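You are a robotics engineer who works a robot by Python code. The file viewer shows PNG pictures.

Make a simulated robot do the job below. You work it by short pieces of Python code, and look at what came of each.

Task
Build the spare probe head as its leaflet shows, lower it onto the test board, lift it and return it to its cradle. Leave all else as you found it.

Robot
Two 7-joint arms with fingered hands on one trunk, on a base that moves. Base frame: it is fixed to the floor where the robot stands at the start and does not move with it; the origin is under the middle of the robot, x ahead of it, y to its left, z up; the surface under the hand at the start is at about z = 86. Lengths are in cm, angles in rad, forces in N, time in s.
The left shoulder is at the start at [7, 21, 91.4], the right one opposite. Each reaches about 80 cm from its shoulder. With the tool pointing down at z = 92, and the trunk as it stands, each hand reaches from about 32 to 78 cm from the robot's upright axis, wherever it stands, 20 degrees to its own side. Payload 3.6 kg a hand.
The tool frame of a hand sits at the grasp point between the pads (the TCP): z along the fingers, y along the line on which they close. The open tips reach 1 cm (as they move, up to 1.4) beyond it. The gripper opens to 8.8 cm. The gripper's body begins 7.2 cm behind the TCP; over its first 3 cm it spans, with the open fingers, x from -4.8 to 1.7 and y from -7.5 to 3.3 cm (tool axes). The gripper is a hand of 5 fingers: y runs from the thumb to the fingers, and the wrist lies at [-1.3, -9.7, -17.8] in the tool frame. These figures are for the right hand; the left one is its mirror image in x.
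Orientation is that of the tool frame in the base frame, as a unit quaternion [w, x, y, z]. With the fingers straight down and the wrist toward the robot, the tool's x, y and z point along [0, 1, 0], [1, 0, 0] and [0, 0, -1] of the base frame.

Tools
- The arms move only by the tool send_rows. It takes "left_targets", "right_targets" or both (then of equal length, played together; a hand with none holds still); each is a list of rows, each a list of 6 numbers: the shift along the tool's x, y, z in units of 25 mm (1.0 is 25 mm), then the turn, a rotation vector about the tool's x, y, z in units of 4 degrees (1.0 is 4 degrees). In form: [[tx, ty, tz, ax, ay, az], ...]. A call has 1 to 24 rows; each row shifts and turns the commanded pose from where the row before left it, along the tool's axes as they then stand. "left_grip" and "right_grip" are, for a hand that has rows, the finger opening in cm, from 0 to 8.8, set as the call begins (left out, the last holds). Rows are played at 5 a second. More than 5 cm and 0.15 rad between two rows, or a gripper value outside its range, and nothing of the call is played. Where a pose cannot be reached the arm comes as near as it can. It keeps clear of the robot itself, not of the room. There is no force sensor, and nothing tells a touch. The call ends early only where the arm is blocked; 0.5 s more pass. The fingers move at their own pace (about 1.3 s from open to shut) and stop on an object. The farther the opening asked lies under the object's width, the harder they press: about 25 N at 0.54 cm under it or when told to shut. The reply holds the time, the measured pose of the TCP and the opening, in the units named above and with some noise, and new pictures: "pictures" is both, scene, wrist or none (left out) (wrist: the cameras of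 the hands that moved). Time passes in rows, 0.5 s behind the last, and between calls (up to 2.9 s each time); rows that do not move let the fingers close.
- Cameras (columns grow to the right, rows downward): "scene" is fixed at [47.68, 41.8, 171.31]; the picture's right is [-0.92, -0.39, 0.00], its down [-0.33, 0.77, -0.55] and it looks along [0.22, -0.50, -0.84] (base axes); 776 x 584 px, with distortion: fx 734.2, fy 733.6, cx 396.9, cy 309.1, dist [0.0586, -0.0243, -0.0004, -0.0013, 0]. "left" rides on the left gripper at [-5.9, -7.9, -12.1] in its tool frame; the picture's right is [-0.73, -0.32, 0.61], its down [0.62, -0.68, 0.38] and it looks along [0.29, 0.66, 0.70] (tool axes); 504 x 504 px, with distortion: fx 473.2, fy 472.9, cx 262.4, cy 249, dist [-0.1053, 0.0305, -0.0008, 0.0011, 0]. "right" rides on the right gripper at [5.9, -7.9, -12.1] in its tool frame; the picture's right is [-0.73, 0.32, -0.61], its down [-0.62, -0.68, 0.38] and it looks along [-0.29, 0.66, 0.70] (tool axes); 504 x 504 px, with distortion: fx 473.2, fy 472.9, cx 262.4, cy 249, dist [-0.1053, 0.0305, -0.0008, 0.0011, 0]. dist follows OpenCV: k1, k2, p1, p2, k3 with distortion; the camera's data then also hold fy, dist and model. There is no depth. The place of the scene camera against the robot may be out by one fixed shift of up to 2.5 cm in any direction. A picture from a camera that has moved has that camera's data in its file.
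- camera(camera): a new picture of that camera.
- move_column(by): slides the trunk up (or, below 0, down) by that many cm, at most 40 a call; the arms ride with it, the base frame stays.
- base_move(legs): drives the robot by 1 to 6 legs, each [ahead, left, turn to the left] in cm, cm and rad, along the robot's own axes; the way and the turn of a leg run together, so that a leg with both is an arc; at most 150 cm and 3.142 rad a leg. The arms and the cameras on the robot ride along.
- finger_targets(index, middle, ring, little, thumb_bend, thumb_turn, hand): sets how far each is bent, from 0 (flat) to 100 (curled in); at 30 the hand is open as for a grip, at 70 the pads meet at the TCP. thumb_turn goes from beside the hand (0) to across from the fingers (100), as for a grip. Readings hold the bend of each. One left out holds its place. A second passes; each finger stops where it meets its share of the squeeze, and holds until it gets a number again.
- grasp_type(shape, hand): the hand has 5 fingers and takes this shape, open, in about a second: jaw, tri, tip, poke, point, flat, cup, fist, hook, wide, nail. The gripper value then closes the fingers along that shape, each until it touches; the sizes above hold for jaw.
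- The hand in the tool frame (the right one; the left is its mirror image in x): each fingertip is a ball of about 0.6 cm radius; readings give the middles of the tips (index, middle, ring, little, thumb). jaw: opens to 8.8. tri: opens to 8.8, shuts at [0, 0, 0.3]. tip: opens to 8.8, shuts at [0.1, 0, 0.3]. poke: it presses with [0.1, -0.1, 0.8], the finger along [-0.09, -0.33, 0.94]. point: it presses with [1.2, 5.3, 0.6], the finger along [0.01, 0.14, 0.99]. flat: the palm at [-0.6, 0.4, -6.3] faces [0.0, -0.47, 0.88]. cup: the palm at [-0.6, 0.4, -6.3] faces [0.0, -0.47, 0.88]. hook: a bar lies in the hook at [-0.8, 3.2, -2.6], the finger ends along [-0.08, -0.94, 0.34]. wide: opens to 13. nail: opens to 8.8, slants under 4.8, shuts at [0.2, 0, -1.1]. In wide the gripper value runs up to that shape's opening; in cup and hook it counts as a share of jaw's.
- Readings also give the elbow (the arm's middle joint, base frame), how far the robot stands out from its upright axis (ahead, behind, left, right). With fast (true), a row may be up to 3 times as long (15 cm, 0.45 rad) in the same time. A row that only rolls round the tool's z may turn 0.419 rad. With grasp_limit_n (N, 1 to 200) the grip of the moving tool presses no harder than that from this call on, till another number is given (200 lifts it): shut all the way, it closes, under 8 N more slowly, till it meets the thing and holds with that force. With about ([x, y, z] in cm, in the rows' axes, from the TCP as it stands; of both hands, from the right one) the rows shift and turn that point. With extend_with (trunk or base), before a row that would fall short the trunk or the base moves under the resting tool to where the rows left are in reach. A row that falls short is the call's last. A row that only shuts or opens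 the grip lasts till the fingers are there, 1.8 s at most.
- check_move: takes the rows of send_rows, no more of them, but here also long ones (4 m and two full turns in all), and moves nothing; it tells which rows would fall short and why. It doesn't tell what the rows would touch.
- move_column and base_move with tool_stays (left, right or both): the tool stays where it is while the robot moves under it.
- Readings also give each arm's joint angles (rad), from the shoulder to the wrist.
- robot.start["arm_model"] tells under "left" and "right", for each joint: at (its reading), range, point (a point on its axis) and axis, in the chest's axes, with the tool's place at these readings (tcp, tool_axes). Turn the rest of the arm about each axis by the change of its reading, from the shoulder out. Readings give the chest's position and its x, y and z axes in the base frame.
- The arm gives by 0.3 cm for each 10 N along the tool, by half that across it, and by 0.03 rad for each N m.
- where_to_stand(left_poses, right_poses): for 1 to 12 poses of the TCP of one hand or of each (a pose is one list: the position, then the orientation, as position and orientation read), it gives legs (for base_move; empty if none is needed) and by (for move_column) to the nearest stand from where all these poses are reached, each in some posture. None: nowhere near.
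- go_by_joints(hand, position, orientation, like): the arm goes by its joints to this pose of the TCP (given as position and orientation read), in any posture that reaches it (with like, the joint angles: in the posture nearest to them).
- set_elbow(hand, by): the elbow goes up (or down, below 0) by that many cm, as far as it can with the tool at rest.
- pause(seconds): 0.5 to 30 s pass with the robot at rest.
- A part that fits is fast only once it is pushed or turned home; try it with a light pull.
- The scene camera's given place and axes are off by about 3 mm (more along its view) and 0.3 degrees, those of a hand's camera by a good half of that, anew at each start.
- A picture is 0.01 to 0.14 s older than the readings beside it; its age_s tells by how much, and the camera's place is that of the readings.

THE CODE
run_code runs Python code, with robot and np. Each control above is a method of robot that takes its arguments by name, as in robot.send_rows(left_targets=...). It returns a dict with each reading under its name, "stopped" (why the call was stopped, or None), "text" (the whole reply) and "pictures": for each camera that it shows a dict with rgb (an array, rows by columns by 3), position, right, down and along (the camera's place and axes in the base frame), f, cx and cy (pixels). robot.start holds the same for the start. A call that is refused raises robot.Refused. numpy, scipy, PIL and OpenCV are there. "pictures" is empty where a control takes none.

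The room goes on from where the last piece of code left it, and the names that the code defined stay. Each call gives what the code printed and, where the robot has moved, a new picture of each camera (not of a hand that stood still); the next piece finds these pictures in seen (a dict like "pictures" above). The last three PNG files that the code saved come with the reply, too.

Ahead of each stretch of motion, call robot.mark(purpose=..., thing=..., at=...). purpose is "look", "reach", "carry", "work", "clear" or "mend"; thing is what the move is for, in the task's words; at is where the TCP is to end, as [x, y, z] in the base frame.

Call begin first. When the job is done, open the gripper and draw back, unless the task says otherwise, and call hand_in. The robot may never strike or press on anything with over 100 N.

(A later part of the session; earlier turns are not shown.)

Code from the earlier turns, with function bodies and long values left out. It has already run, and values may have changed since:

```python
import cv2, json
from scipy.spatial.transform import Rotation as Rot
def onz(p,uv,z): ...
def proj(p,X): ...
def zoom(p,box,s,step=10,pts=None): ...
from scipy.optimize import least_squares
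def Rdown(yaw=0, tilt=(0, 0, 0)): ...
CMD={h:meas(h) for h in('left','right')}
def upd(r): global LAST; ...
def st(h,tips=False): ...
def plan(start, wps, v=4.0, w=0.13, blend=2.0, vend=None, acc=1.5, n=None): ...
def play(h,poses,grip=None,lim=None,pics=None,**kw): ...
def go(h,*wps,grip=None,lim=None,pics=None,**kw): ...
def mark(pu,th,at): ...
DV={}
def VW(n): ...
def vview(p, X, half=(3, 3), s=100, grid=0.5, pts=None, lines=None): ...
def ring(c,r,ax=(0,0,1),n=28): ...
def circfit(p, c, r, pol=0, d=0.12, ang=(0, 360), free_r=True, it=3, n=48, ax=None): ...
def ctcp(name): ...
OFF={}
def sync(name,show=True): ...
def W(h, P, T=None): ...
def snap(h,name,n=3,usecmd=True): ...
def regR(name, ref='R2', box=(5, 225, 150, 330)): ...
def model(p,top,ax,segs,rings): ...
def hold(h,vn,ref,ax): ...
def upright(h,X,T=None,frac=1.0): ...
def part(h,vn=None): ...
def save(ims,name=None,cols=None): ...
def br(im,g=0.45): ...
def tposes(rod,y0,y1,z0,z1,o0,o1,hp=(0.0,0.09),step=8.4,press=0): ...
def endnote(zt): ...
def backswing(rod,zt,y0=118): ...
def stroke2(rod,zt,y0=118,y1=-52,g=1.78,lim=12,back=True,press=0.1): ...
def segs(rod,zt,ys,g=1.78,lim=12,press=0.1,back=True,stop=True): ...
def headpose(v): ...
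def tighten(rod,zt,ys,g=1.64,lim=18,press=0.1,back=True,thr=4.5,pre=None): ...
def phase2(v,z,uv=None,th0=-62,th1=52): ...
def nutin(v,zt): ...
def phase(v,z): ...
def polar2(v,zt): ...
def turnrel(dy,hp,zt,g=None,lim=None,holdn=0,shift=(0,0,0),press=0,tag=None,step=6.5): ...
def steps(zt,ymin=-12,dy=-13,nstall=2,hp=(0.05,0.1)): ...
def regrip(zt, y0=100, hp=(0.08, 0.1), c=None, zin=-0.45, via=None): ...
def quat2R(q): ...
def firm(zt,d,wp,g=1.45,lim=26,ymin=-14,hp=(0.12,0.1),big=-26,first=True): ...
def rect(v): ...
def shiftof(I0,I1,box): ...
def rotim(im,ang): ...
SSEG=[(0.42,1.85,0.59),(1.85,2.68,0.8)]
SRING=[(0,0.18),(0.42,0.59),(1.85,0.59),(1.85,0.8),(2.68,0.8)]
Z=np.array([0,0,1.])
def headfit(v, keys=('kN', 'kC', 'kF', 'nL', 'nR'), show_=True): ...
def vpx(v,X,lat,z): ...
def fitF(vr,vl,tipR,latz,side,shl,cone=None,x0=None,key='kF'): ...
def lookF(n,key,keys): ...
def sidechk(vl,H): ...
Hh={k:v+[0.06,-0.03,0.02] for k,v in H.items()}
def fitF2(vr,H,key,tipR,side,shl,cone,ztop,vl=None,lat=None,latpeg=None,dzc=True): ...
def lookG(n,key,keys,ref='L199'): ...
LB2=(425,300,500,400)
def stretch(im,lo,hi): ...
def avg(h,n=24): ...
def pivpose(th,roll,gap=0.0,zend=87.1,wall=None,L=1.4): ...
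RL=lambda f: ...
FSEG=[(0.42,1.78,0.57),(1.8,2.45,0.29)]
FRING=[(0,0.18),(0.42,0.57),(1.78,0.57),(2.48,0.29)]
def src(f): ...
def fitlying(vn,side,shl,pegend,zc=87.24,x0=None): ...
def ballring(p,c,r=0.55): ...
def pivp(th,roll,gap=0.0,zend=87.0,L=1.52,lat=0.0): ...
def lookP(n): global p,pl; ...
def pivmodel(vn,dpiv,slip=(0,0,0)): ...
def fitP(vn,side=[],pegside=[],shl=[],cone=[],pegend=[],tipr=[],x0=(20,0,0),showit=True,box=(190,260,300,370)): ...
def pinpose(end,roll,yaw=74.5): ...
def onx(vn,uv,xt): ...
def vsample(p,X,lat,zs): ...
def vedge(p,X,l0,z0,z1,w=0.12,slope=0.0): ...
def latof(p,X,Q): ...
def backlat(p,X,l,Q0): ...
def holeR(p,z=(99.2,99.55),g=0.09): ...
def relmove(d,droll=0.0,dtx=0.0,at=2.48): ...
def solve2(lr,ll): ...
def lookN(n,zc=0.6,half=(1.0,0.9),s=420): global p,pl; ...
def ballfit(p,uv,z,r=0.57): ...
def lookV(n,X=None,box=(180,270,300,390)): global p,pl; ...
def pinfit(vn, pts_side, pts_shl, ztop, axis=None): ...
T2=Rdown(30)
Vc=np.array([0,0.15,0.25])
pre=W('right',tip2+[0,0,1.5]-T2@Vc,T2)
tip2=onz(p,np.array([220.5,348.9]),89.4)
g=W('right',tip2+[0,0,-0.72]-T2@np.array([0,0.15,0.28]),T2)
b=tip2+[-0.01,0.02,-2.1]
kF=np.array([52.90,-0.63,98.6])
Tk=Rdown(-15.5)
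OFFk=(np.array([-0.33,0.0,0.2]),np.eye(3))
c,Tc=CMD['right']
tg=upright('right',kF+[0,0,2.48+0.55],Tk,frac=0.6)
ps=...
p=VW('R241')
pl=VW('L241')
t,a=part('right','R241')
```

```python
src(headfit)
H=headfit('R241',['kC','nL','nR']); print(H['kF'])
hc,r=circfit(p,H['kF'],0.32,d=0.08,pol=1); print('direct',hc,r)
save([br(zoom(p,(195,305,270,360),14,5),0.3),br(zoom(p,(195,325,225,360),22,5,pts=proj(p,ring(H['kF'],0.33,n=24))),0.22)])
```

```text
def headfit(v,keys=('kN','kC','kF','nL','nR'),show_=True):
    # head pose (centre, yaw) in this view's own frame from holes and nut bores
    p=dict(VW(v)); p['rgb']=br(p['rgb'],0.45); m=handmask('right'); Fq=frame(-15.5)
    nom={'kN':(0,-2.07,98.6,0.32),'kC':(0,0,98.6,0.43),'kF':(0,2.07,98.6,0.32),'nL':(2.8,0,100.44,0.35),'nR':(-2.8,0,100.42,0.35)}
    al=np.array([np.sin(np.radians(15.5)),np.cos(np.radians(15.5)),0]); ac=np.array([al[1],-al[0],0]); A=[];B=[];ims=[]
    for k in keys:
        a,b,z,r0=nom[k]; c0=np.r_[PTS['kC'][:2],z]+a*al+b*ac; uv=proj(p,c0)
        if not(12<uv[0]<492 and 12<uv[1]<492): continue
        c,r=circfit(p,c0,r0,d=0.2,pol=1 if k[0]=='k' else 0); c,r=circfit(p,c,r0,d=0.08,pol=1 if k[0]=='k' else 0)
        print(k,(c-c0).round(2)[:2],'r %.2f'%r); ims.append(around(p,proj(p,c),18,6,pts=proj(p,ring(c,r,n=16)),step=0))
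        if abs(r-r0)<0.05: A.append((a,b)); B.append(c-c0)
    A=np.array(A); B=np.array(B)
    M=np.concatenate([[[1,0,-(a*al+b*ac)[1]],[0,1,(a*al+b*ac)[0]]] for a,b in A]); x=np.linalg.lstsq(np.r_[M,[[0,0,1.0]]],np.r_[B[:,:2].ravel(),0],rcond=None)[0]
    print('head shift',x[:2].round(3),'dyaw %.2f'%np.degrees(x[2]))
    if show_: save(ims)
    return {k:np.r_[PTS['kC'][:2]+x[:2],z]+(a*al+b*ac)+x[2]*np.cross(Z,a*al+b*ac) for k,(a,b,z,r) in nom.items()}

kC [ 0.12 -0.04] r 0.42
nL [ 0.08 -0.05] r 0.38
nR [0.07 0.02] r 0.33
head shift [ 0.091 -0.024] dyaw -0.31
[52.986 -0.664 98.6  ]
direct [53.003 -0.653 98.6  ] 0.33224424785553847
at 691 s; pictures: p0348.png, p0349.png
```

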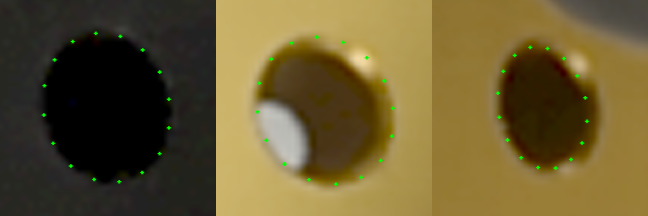

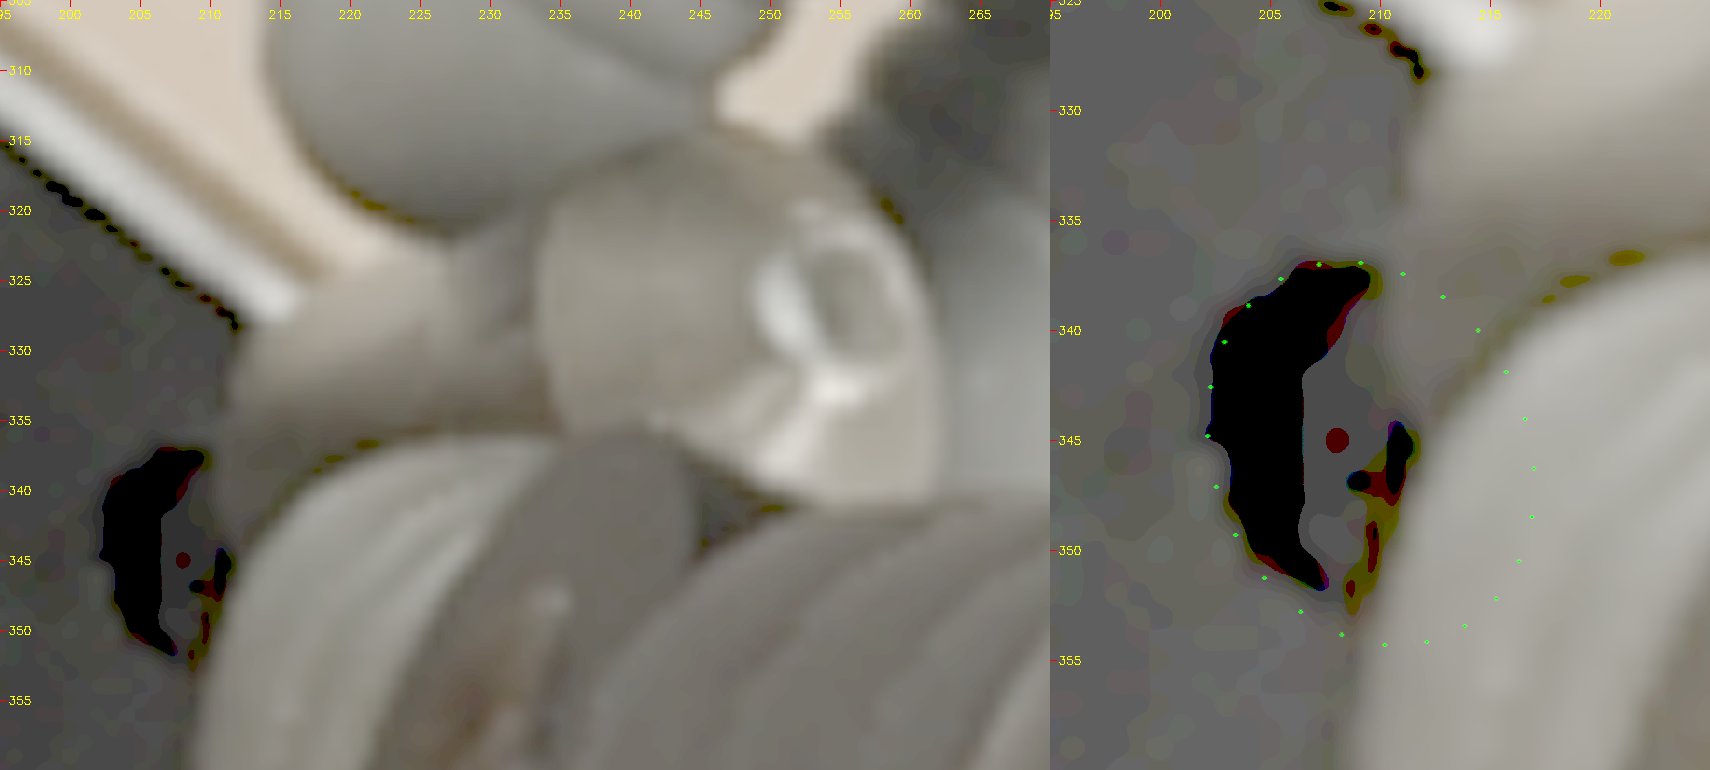

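```python
def fitF3(vr,hole,tipR,side,shl,cone,pegend,ztop,lat,latpeg):
    p=VW(vr)
    def dist(Q,uv): return np.min(np.linalg.norm(proj(p,Q)-uv,axis=1))
    d=Hh['kF']-VW('L199')['position']; d[2]=0; d/=np.linalg.norm(d); el=np.array([d[1],-d[0],0])
    def f(x):
        a=np.r_[x[3:],1]; a/=np.linalg.norm(a); t=x[:3]; r=list((proj(p,t)-tipR)*0.7)+[(t[2]-ztop)/0.03,((t-hole)@el-lat)/0.04,((t-2.3*a-hole)@el-latpeg)/0.03]
        ts=np.linspace(0.3,2.0,300); c=t-ts[:,None]*a; e=np.cross(a,c-p['position']); e/=np.linalg.norm(e,axis=1)[:,None]; S=np.r_[c+0.575*e,c-0.575*e]
        r+=[dist(S,np.array(u)) for u in side]
        for pts,(dd,rr) in ((shl,(1.78,0.575)),(cone,(0.42,0.575)),(pegend,(2.44,0.28))):
            Rg=ring(t-dd*a,rr,a,n=600); r+=[dist(Rg,np.array(u)) for u in pts]
        return np.array(r)
    s=least_squares(f,np.r_[onz(p,np.array(tipR),ztop),0,0],x_scale=0.1); a=np.r_[s.x[3:],1]; a/=np.linalg.norm(a); t=s.x[:3]
    print('res',s.fun.round(1),'\ntop-hole',(t-hole).round(3),'ax',a.round(3),'peg end - hole',(t-2.48*a-hole).round(3)); return t,a
hF=(H['kF']+hc)/2
t,a=fitF3('R241',hF,(255.3,327),side=[(220,324.3),(231,320),(238,316.5)],shl=[(211.3,332),(210,338),(213.5,328.5)],cone=[(233.3,326),(234.5,334),(262,333),(247,314)],pegend=[(206.4,343),(206.3,348.5),(208.3,339.7),(207.5,351)],ztop=101.51,lat=0.14,latpeg=0.115)
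save([br(zoom(p,(195,305,270,360),14,5,pts=proj(p,np.r_[model(p,t,a,FSEG,FRING),ring(hF,0.33,n=24)])),0.3)])
```

```text
res [ 0.3  0.  -1.3  1.   1.7  0.   0.8  0.6  0.1  0.1  0.2  0.6  0.5  1.1  0.1  0.1  1.1  0.4  1.4] 
top-hole [-0.176  0.079  2.872] ax [-0.007 -0.016  1.   ] peg end - hole [-0.159  0.119  0.393]
at 691 s; pictures: p0350.png
```

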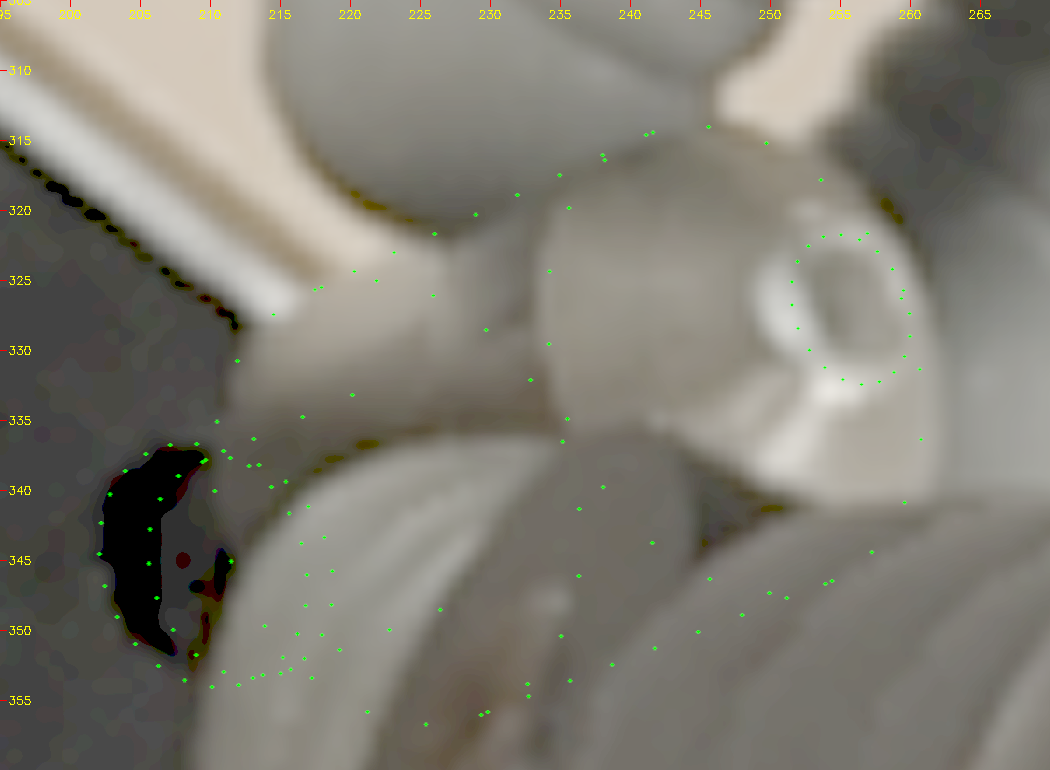

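```python
hold('right','R241',t,a); c,Tc=CMD['right']
play('right',[(c+[0.12,-0.1,-0.1],Tc),(c+[0.14,-0.11,-0.3],Tc)]); st('right')
def lookF(n):
    global p,pl,H,hF
    snap('right',f'R{n}',14); snap('left',f'L{n}',12,usecmd=False); regR(f'L{n}',ref='L199',box=LB2); DV[f'R{n}']=DV['R191'].copy(); p=VW(f'R{n}'); pl=VW(f'L{n}')
    H=headfit(f'R{n}',['kC','nL','nR'],show_=False); hF=H['kF']+[0.008,0.005,0]; t,a=part('right',f'R{n}'); print('peg-hole',t-2.48*a-hF)
    save([br(zoom(p,(195,305,270,360),13,5,pts=proj(p,np.r_[model(p,t,a,FSEG,FRING),ring(hF,0.33,n=24)])),0.3),br(vview(pl,Hh['kF']+[0,0,1.3],(1.2,1.6),250,0.25),0.4)])
lookF(242)
```

```text
held (array([-0.051,  0.351, -0.415]), array([-0.037,  0.033, -0.999]))
right t 692.2 p [ 52.85  -0.65 100.77] yaw -15.5 err [-0.254 -0.004  0.119] rot [ 0.05  0.21 -0.03] w 0.78 q [2.332, 0.176, -2.105, 1.74, 1.58, -1.229, 1.738] cz 107.39
shift -1.01 -0.69 q 0.97
kC [ 0.19 -0.06] r 0.42
nL [ 0.12 -0.02] r 0.34
nR [0.14 0.01] r 0.33
head shift [ 0.153 -0.022] dyaw 0.10
peg-hole [-0.003  0.025  0.144]
at 692 s; pictures: scene, p0351.png
```

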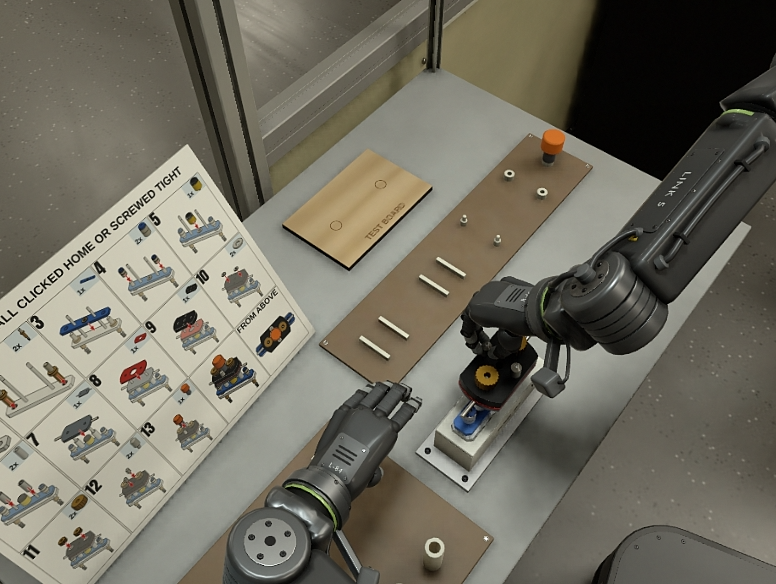

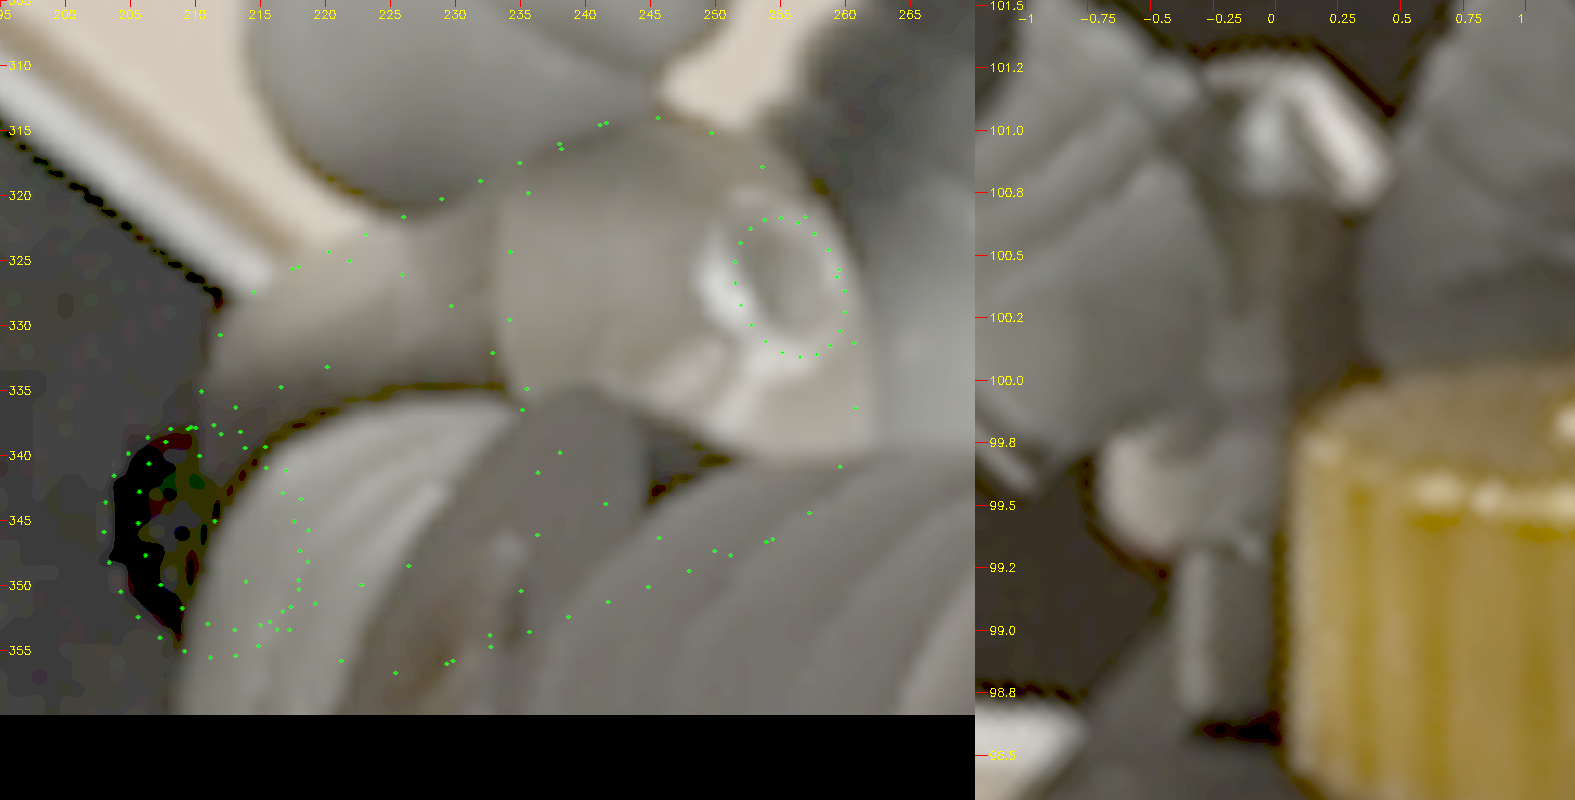

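```python
ims=[]
for v,k in (('L223','kN'),('L224','kN'),('L223','kF'),('L239','kF'),('L241','kF'),('L242','kF')):
    im=br(vview(VW(v),Hh[k]+[0,0,0.1],(0.95,0.5),330,0.1),0.5); cv2.putText(im,v+k,(450,310),0,0.7,(0,255,255),2); ims.append(im)
    lat=np.arange(-0.7,0.5,0.05); zs=np.arange(98.45,98.8,0.01); S,_=vsample(VW(v),Hh[k],lat,zs); g=S.mean(2); base=np.median(g[:4],axis=0)
    print(v,k,(np.maximum(base[None]-g,0).sum(0)/np.maximum(base,1)).round(1))
print(lat.round(2)); save(ims,cols=3)
```

```text
L223 kN [ 0.1  0.   0.   0.   0.   0.   2.9  6.7 10.4 12.6 13.6 13.6 13.3 13.2 12.8 12.9 12.4 11.4  8.1  2.2  0.   0.   0.   0. ]
L224 kN [ 0.2  0.   0.   0.   0.   0.   2.9  6.5 10.  11.3 13.3 14.3 14.9 15.7 16.1 15.3 14.2 12.3  9.   6.3  3.1  1.6  2.3  2.2]
L223 kF [ 9.1  4.3  1.3  0.2  0.1  0.2  0.7  3.9  9.4 11.6 12.6 12.6 13.5 13.5 12.7 15.   8.9  0.1  0.   0.   0.   0.   0.   0. ]
L239 kF [ 1.3  1.4  0.7  0.9  1.7  1.1  1.7  4.1  6.7  9.6 11.3 13.2 14.6 15.4 14.1 13.1  8.8  0.   0.   0.   0.   0.   0.   0.1]
L241 kF [ 6.9  2.9  0.4  0.1  2.   1.2  0.5  4.6  7.2 10.4 11.4 12.8 13.1 14.3 13.9  1.8  0.2  0.1  0.   0.2  0.   0.   0.   0. ]
L242 kF [ 4.6  2.   0.4  0.   0.   0.   0.1  4.4  9.6 13.1 13.7 14.9 16.1 19.1 21.   0.3  0.2  0.2  0.   0.5  0.   0.   0.   0. ]
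[-0.7  -0.65 -0.6  -0.55 -0.5  -0.45 -0.4  -0.35 -0.3  -0.25 -0.2  -0.15 -0.1  -0.05  0.    0.05  0.1   0.15  0.2   0.25  0.3   0.35  0.4   0.45]
at 692 s; pictures: p0352.png
```

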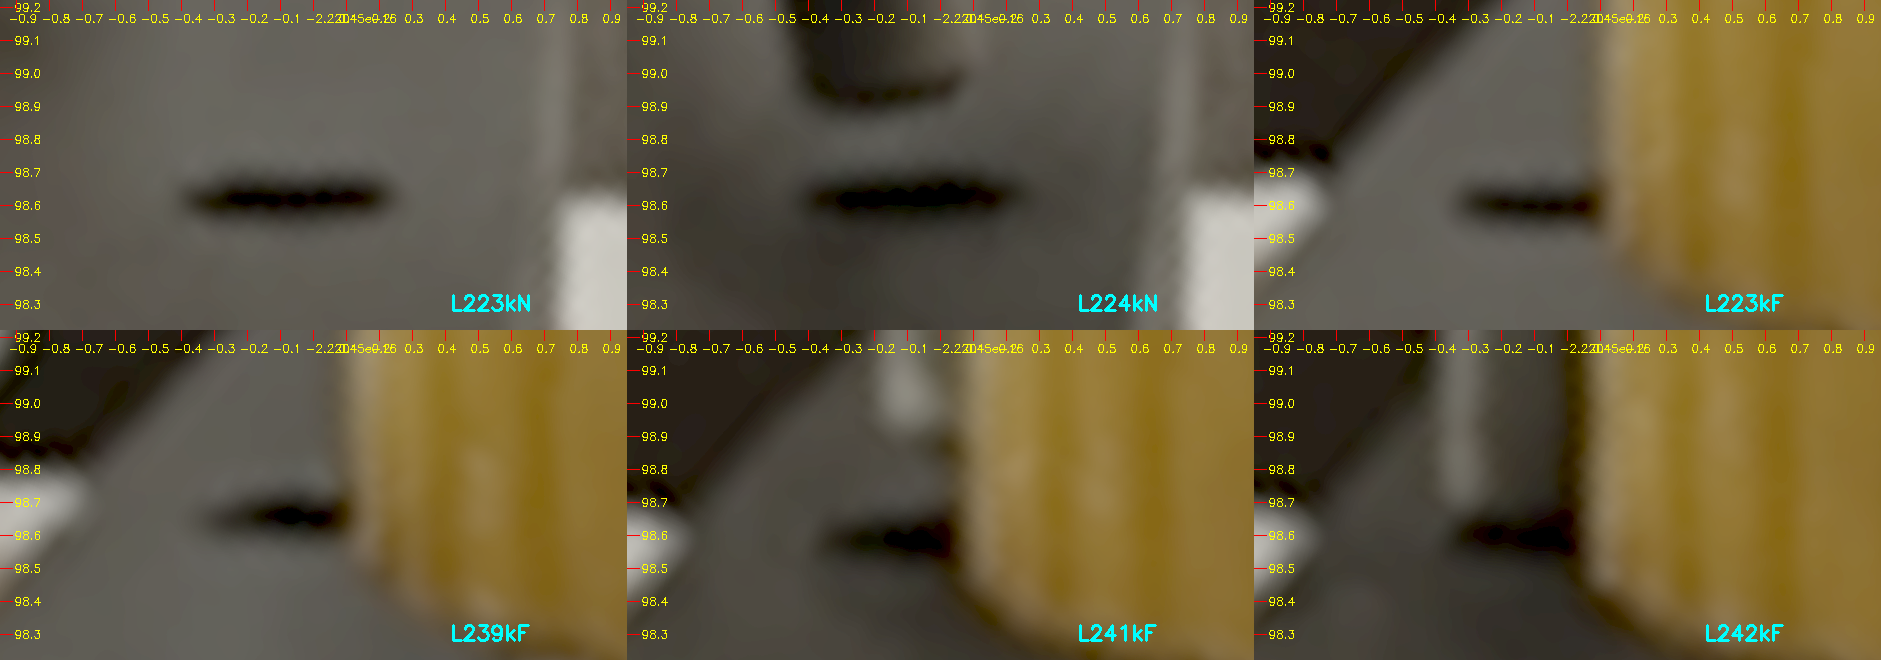

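```python
c,Tc=CMD['right']; mark('work','second steel fitting into the far hole',c+[0,0,-0.45])
play('right',[(c+[0,-0.02,-0.15],Tc),(c+[0,-0.025,-0.3],Tc),(c+[0,-0.025,-0.45],Tc)]); st('right',True); lookF(243)
```

```text
right t 693.4 p [ 52.81  -0.65 100.49] yaw -15.5 err [-0.294  0.021  0.289] rot [ 0.05  0.21 -0.03] w 0.78 q [2.327, 0.175, -2.108, 1.744, 1.571, -1.225, 1.747] cz 107.39
  tips [[0.68, 0.79, 0.31], [-0.83, 0.95, 0.35], [-2.15, -0.43, -5.48], [-3.1, -0.45, -6.05], [0.01, -0.77, 0.12]] bend [69.0, 68.0, 100.0, 100.0, 67.0, 100.0]
shift -1.32 -0.89 q 0.97
kC [ 0.08 -0.03] r 0.42
nL [ 0.01 -0.01] r 0.34
nR [0.03 0.07] r 0.33
head shift [0.041 0.01 ] dyaw 0.06
peg-hole [ 0.056 -0.033 -0.272]
at 693 s; pictures: scene, right, p0353.png
```

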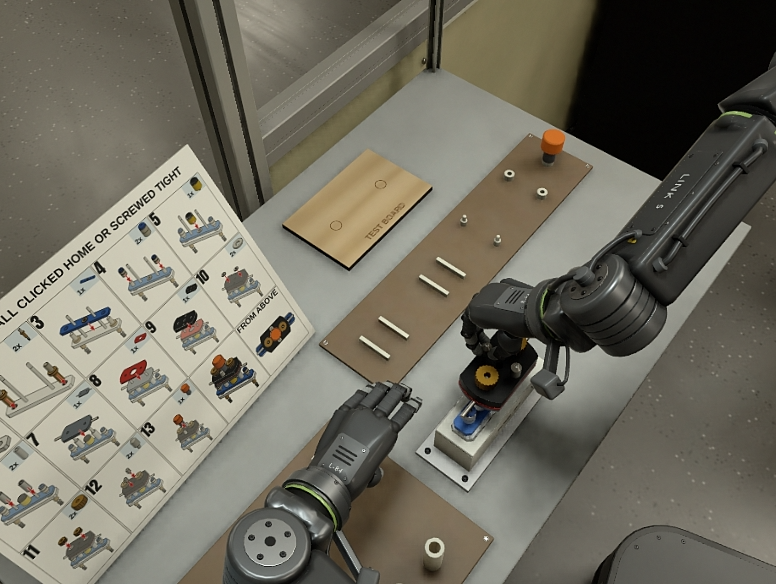

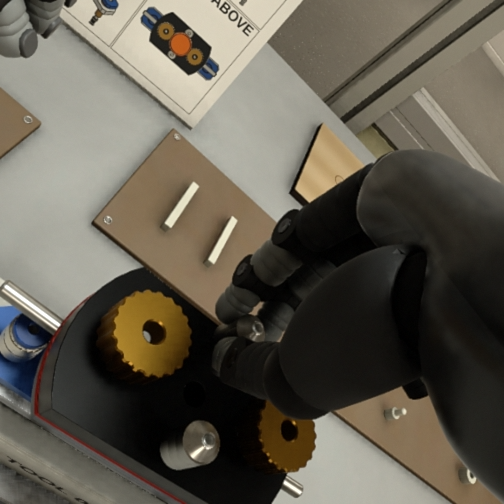

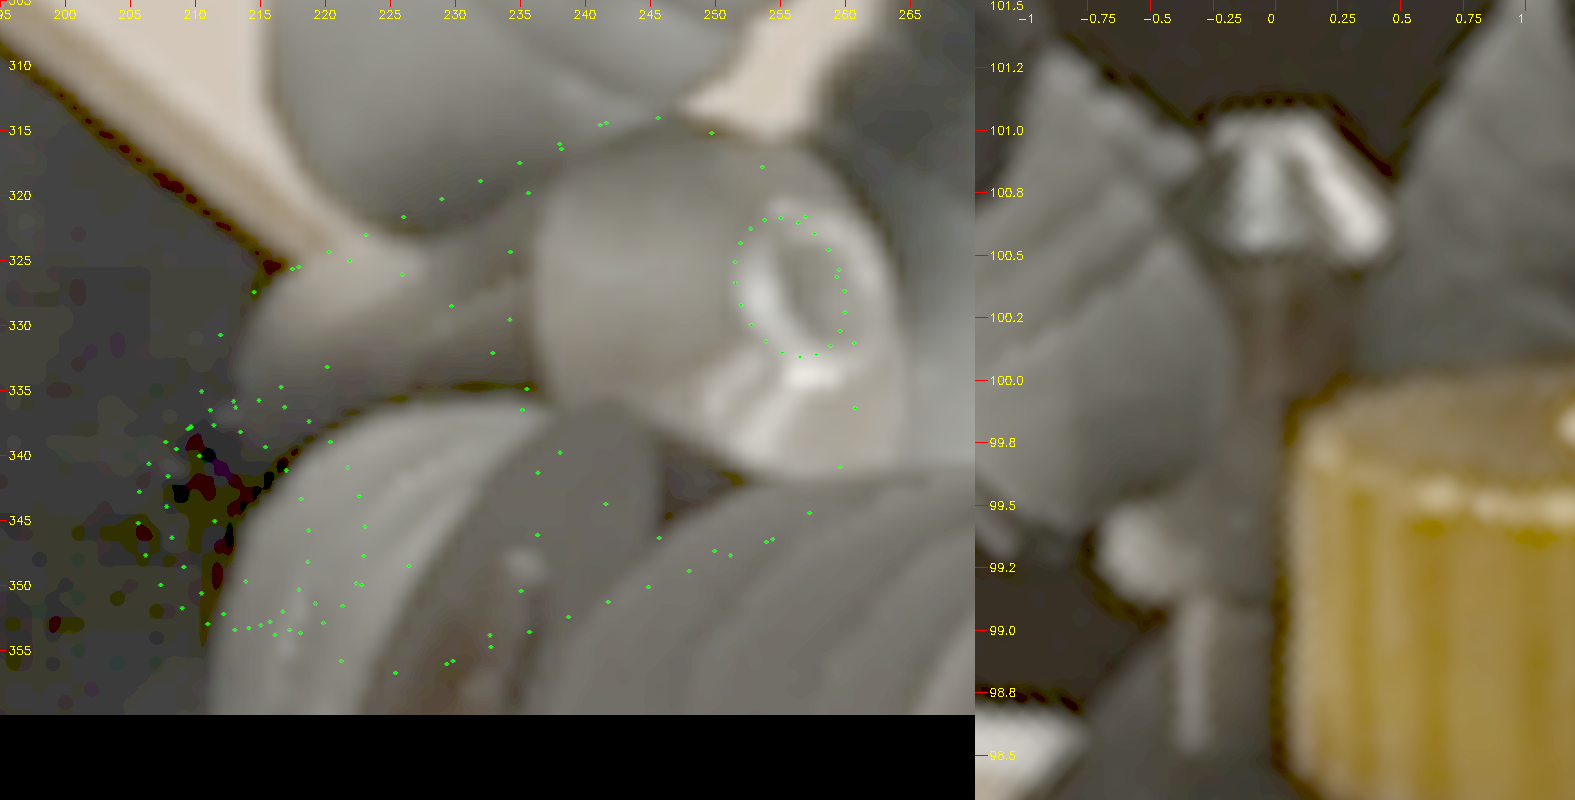

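```python
c,Tc=CMD['right']
play('right',[(c+[-0.08,0.01,0.02],Tc),(c+[-0.14,0.01,-0.03],Tc),(c+[-0.12,0.01,-0.15],Tc)]); st('right',True); lookF(244)
save([br(vview(VW(v),Hh['kF']+[0,0,1.3],(1.0,1.5),250,0.25),0.4) for v in ('L201','L243','L244')])
```

```text
right t 694.4 p [ 52.74  -0.56 100.23] yaw -15.5 err [-0.244  0.101  0.179] rot [ 0.02  0.05 -0.03] w 0.78 q [2.327, 0.175, -2.108, 1.749, 1.566, -1.225, 1.754] cz 107.39
  tips [[0.68, 0.79, 0.31], [-0.83, 0.95, 0.35], [-2.15, -0.43, -5.48], [-3.1, -0.45, -6.05], [0.01, -0.77, 0.12]] bend [69.0, 68.0, 100.0, 100.0, 67.0, 100.0]
shift -1.54 -0.03 q 0.96
kC [0.08 0.07] r 0.42
nL [-0.01  0.06] r 0.34
nR [0.05 0.13] r 0.37
head shift [0.037 0.089] dyaw 0.39
peg-hole [-0.005 -0.047 -0.442]
at 694 s; pictures: scene, p0354.png, p0355.png
```

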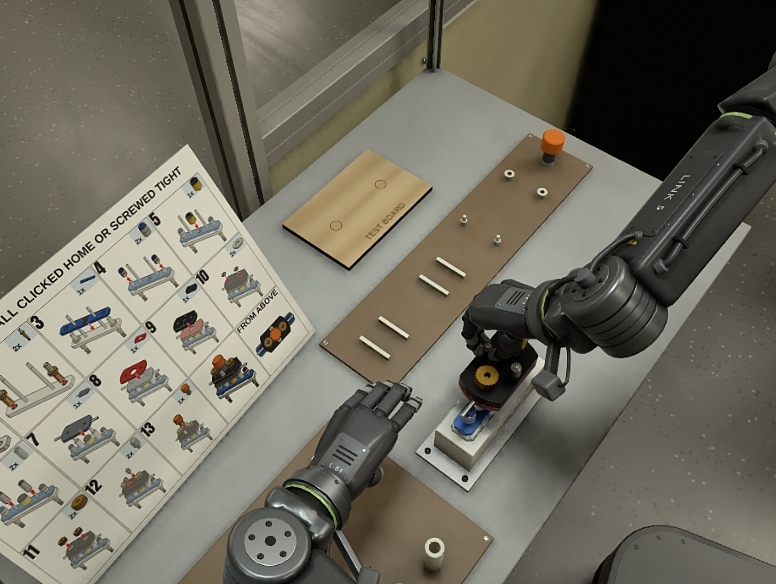

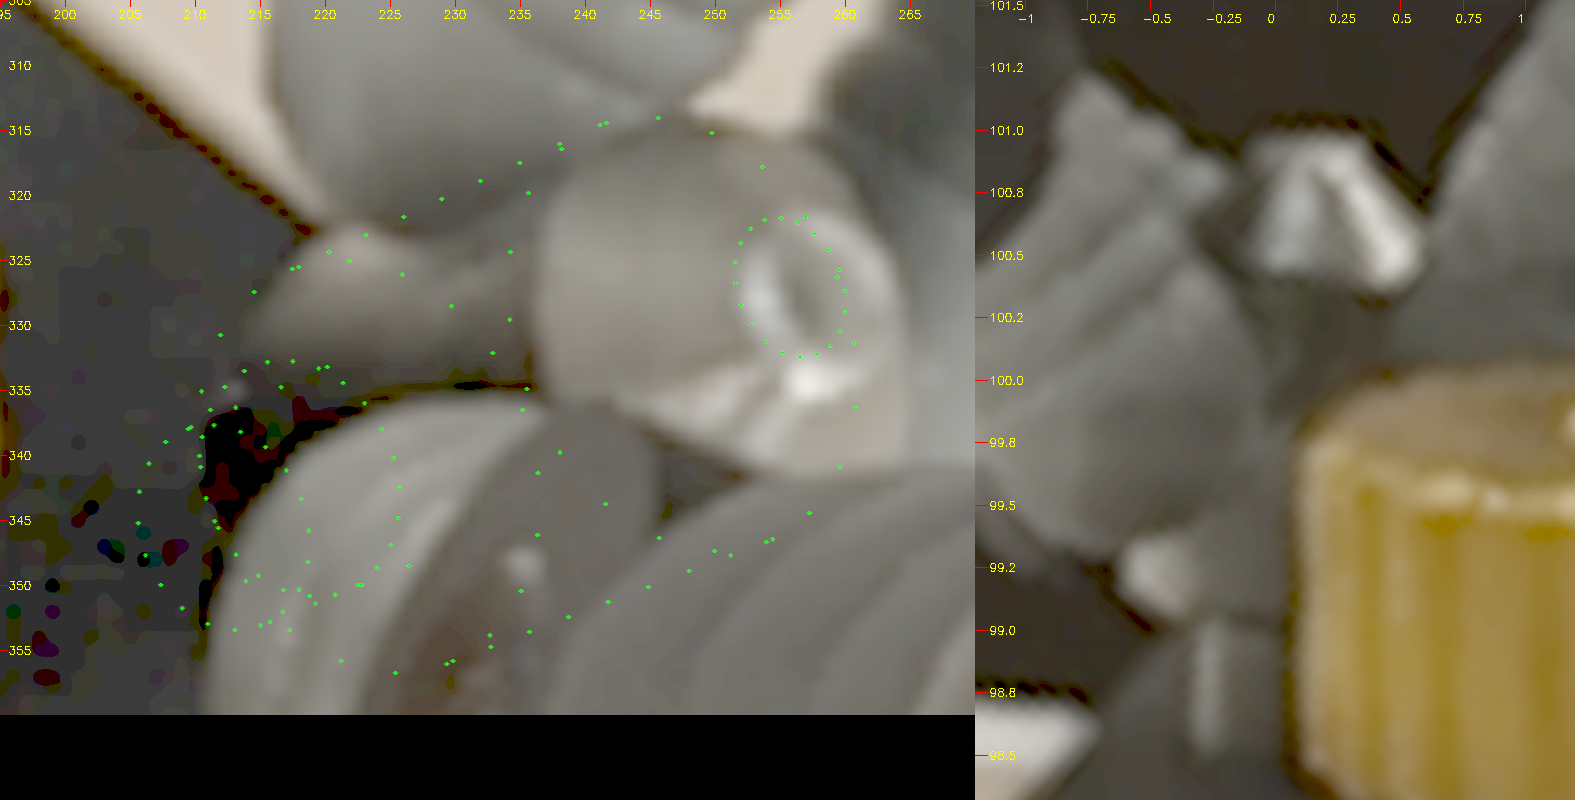

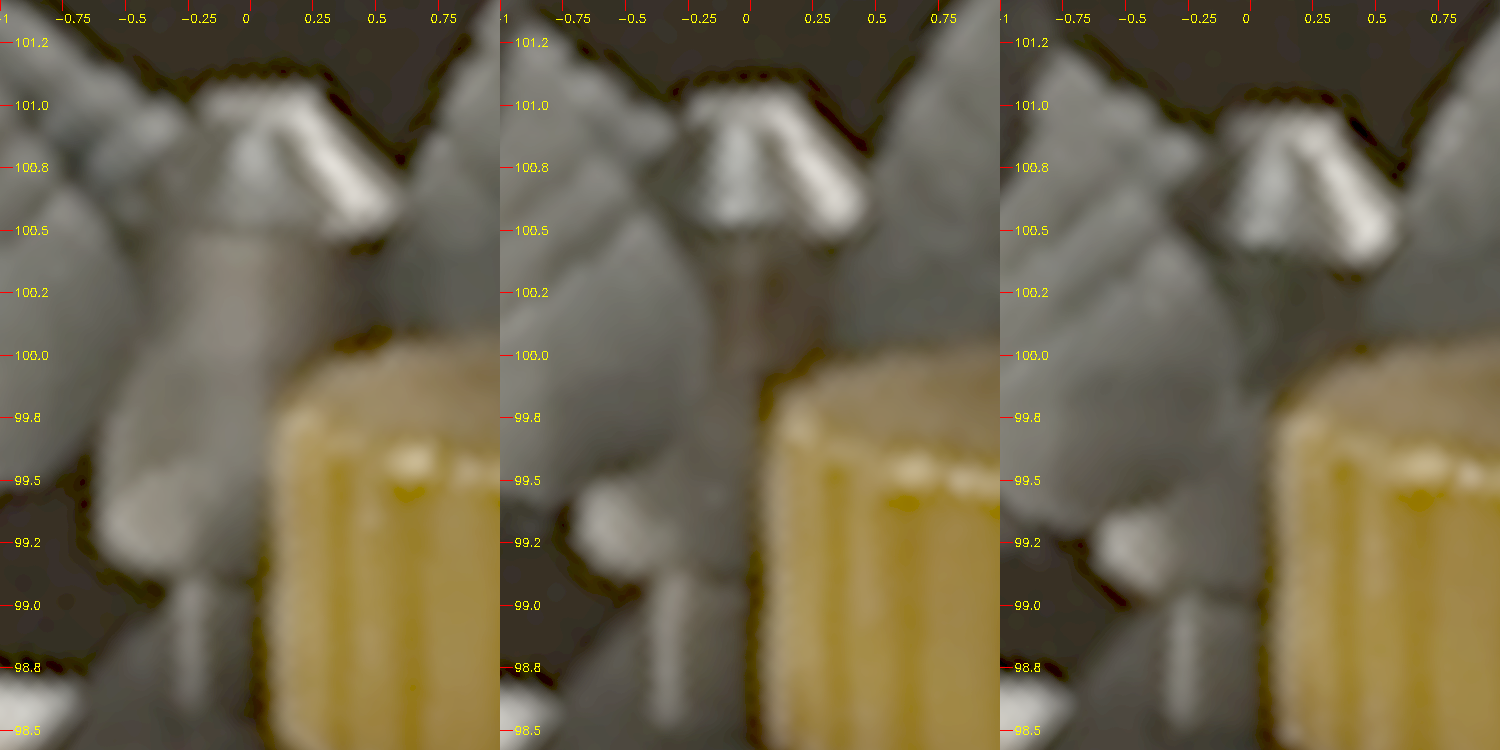

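```python
c,Tc=CMD['right']
play('right',[(c+[0.06,0.03,-0.05],Tc),(c+[0.11,0.05,-0.12],Tc)]); c,Tc=CMD['right']
mark('clear','second steel fitting',c+[0,0,3])
play('right',[(c+[0,0,0.08],Tc)]*2,grip=1.3); st('right',True)
fd=np.array([-0.09,-0.33,0.94]); fd/=np.linalg.norm(fd); v=np.cross(fd,[0,0,1.]); Rp=Rot.from_rotvec(v/np.linalg.norm(v)*np.arcsin(np.linalg.norm(v))).as_matrix()
Tp=Rdown(-15.5)@Rp; print(Tp@fd); pp=np.array([0.1,-0.1,0.8])
OFF['right']=(np.array([-0.3,0.02,0.15]),np.eye(3)); hv=W('right',kF+[0,0,2.35+2.0]-Tp@pp,Tp)
mark('reach','top of the second steel fitting',hv[0]-[0,0,1.6])
c,Tc=CMD['right']; go('right',(c+[0,0,1.9],Tc),hv,v=1.4,w=0.1,acc=0.6,blend=0.5)
upd(robot.grasp_type(shape='poke',hand='right')); st('right',True)
lookV(245,Hh['kF'],box=(160,250,320,410))
```

```text
right t 696.4 p [52.82 -0.66 99.99] yaw -15.7 err [-0.274 -0.049 -0.021] rot [ 0.05  0.21 -0.19] w 1.26 q [2.32, 0.175, -2.11, 1.747, 1.564, -1.223, 1.756] cz 107.47
  tips [[0.57, 1.08, 0.27], [-0.81, 1.02, 0.29], [-2.15, -0.43, -5.48], [-3.1, -0.45, -6.05], [-0.1, -1.11, 0.23]] bend [67.0, 66.0, 100.0, 100.0, 65.0, 100.0]
[-0. -0. -1.]
right t 699.9 p [ 52.74  -0.66 103.64] yaw -16.6 err [-0.252  0.112  0.064] rot [-0.12  0.14 -0.2 ] w 0.0 q [2.45, 0.175, -2.15, 1.95, 1.279, -1.222, 2.089] cz 107.5
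  tips [[0.12, 0.32, 0.29], [-0.81, -0.3, -3.51], [-2.11, -0.63, -4.09], [-3.23, -0.78, -4.69], [0.84, 0.09, -3.3]] bend [70.0, 90.0, 92.0, 92.0, 100.0, 95.0]
shift -1.05 -0.77 q 0.96
at 700 s; pictures: scene, right, p0356.png
```

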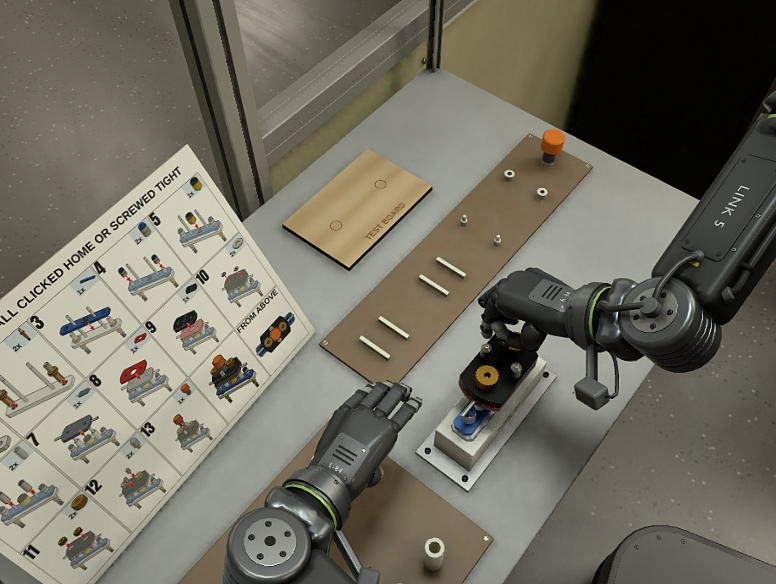

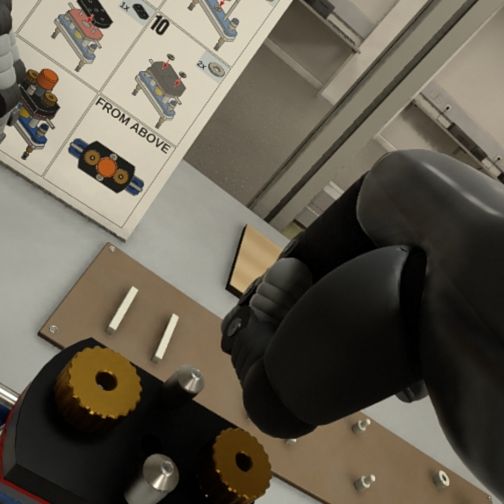

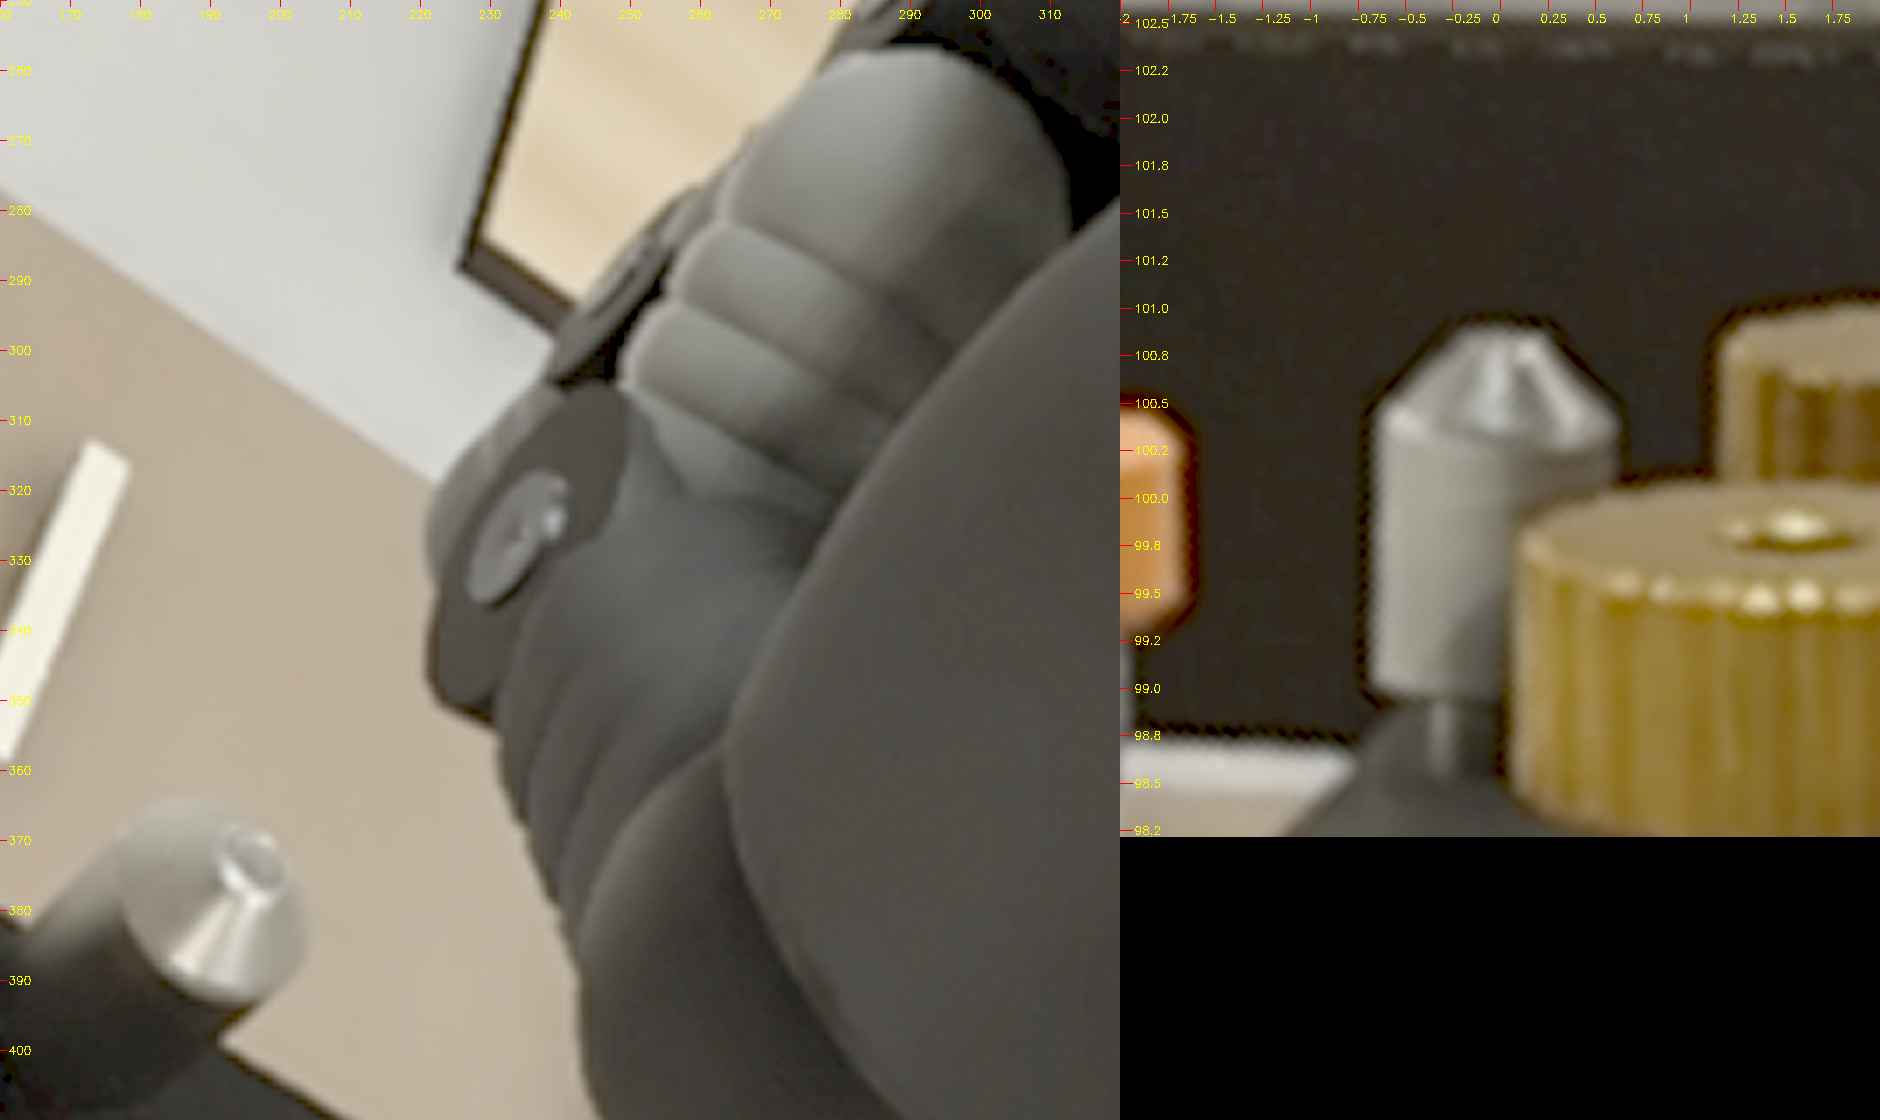

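```python
H=headfit('R245',['kC','nL','nR'],show_=False); P,T=ctcp('R245'); bc=P+T@np.array([0.12,0.32,0.29])
t2=onz(p,np.array([196.3,372.7]),100.9); t1=onz(p,np.array([161.,468.]),100.94); print('ball',bc,'tip2',t2,'ball-tip',bc-t2,'tip2-hole',t2-H['kF'])
save([br(vview(pl,Hh['kF']+[0,0,4],(2.5,3),150,0.25),0.5),br(zoom(p,(110,290,290,504),4.2,10,pts=proj(p,np.r_[ballring(p,bc),ring(t2,0.18,n=12)])),0.5)])
```

```text
kC [ 0.18 -0.06] r 0.42
nL [ 0.1  -0.05] r 0.34
nR [0.11 0.01] r 0.33
head shift [ 0.127 -0.036] dyaw -0.04
ball [ 53.039  -0.583 103.52 ] tip2 [ 52.933  -0.567 100.9  ] ball-tip [ 0.106 -0.016  2.62 ] tip2-hole [-0.091  0.099  2.3  ]
at 700 s; pictures: p0357.png
```

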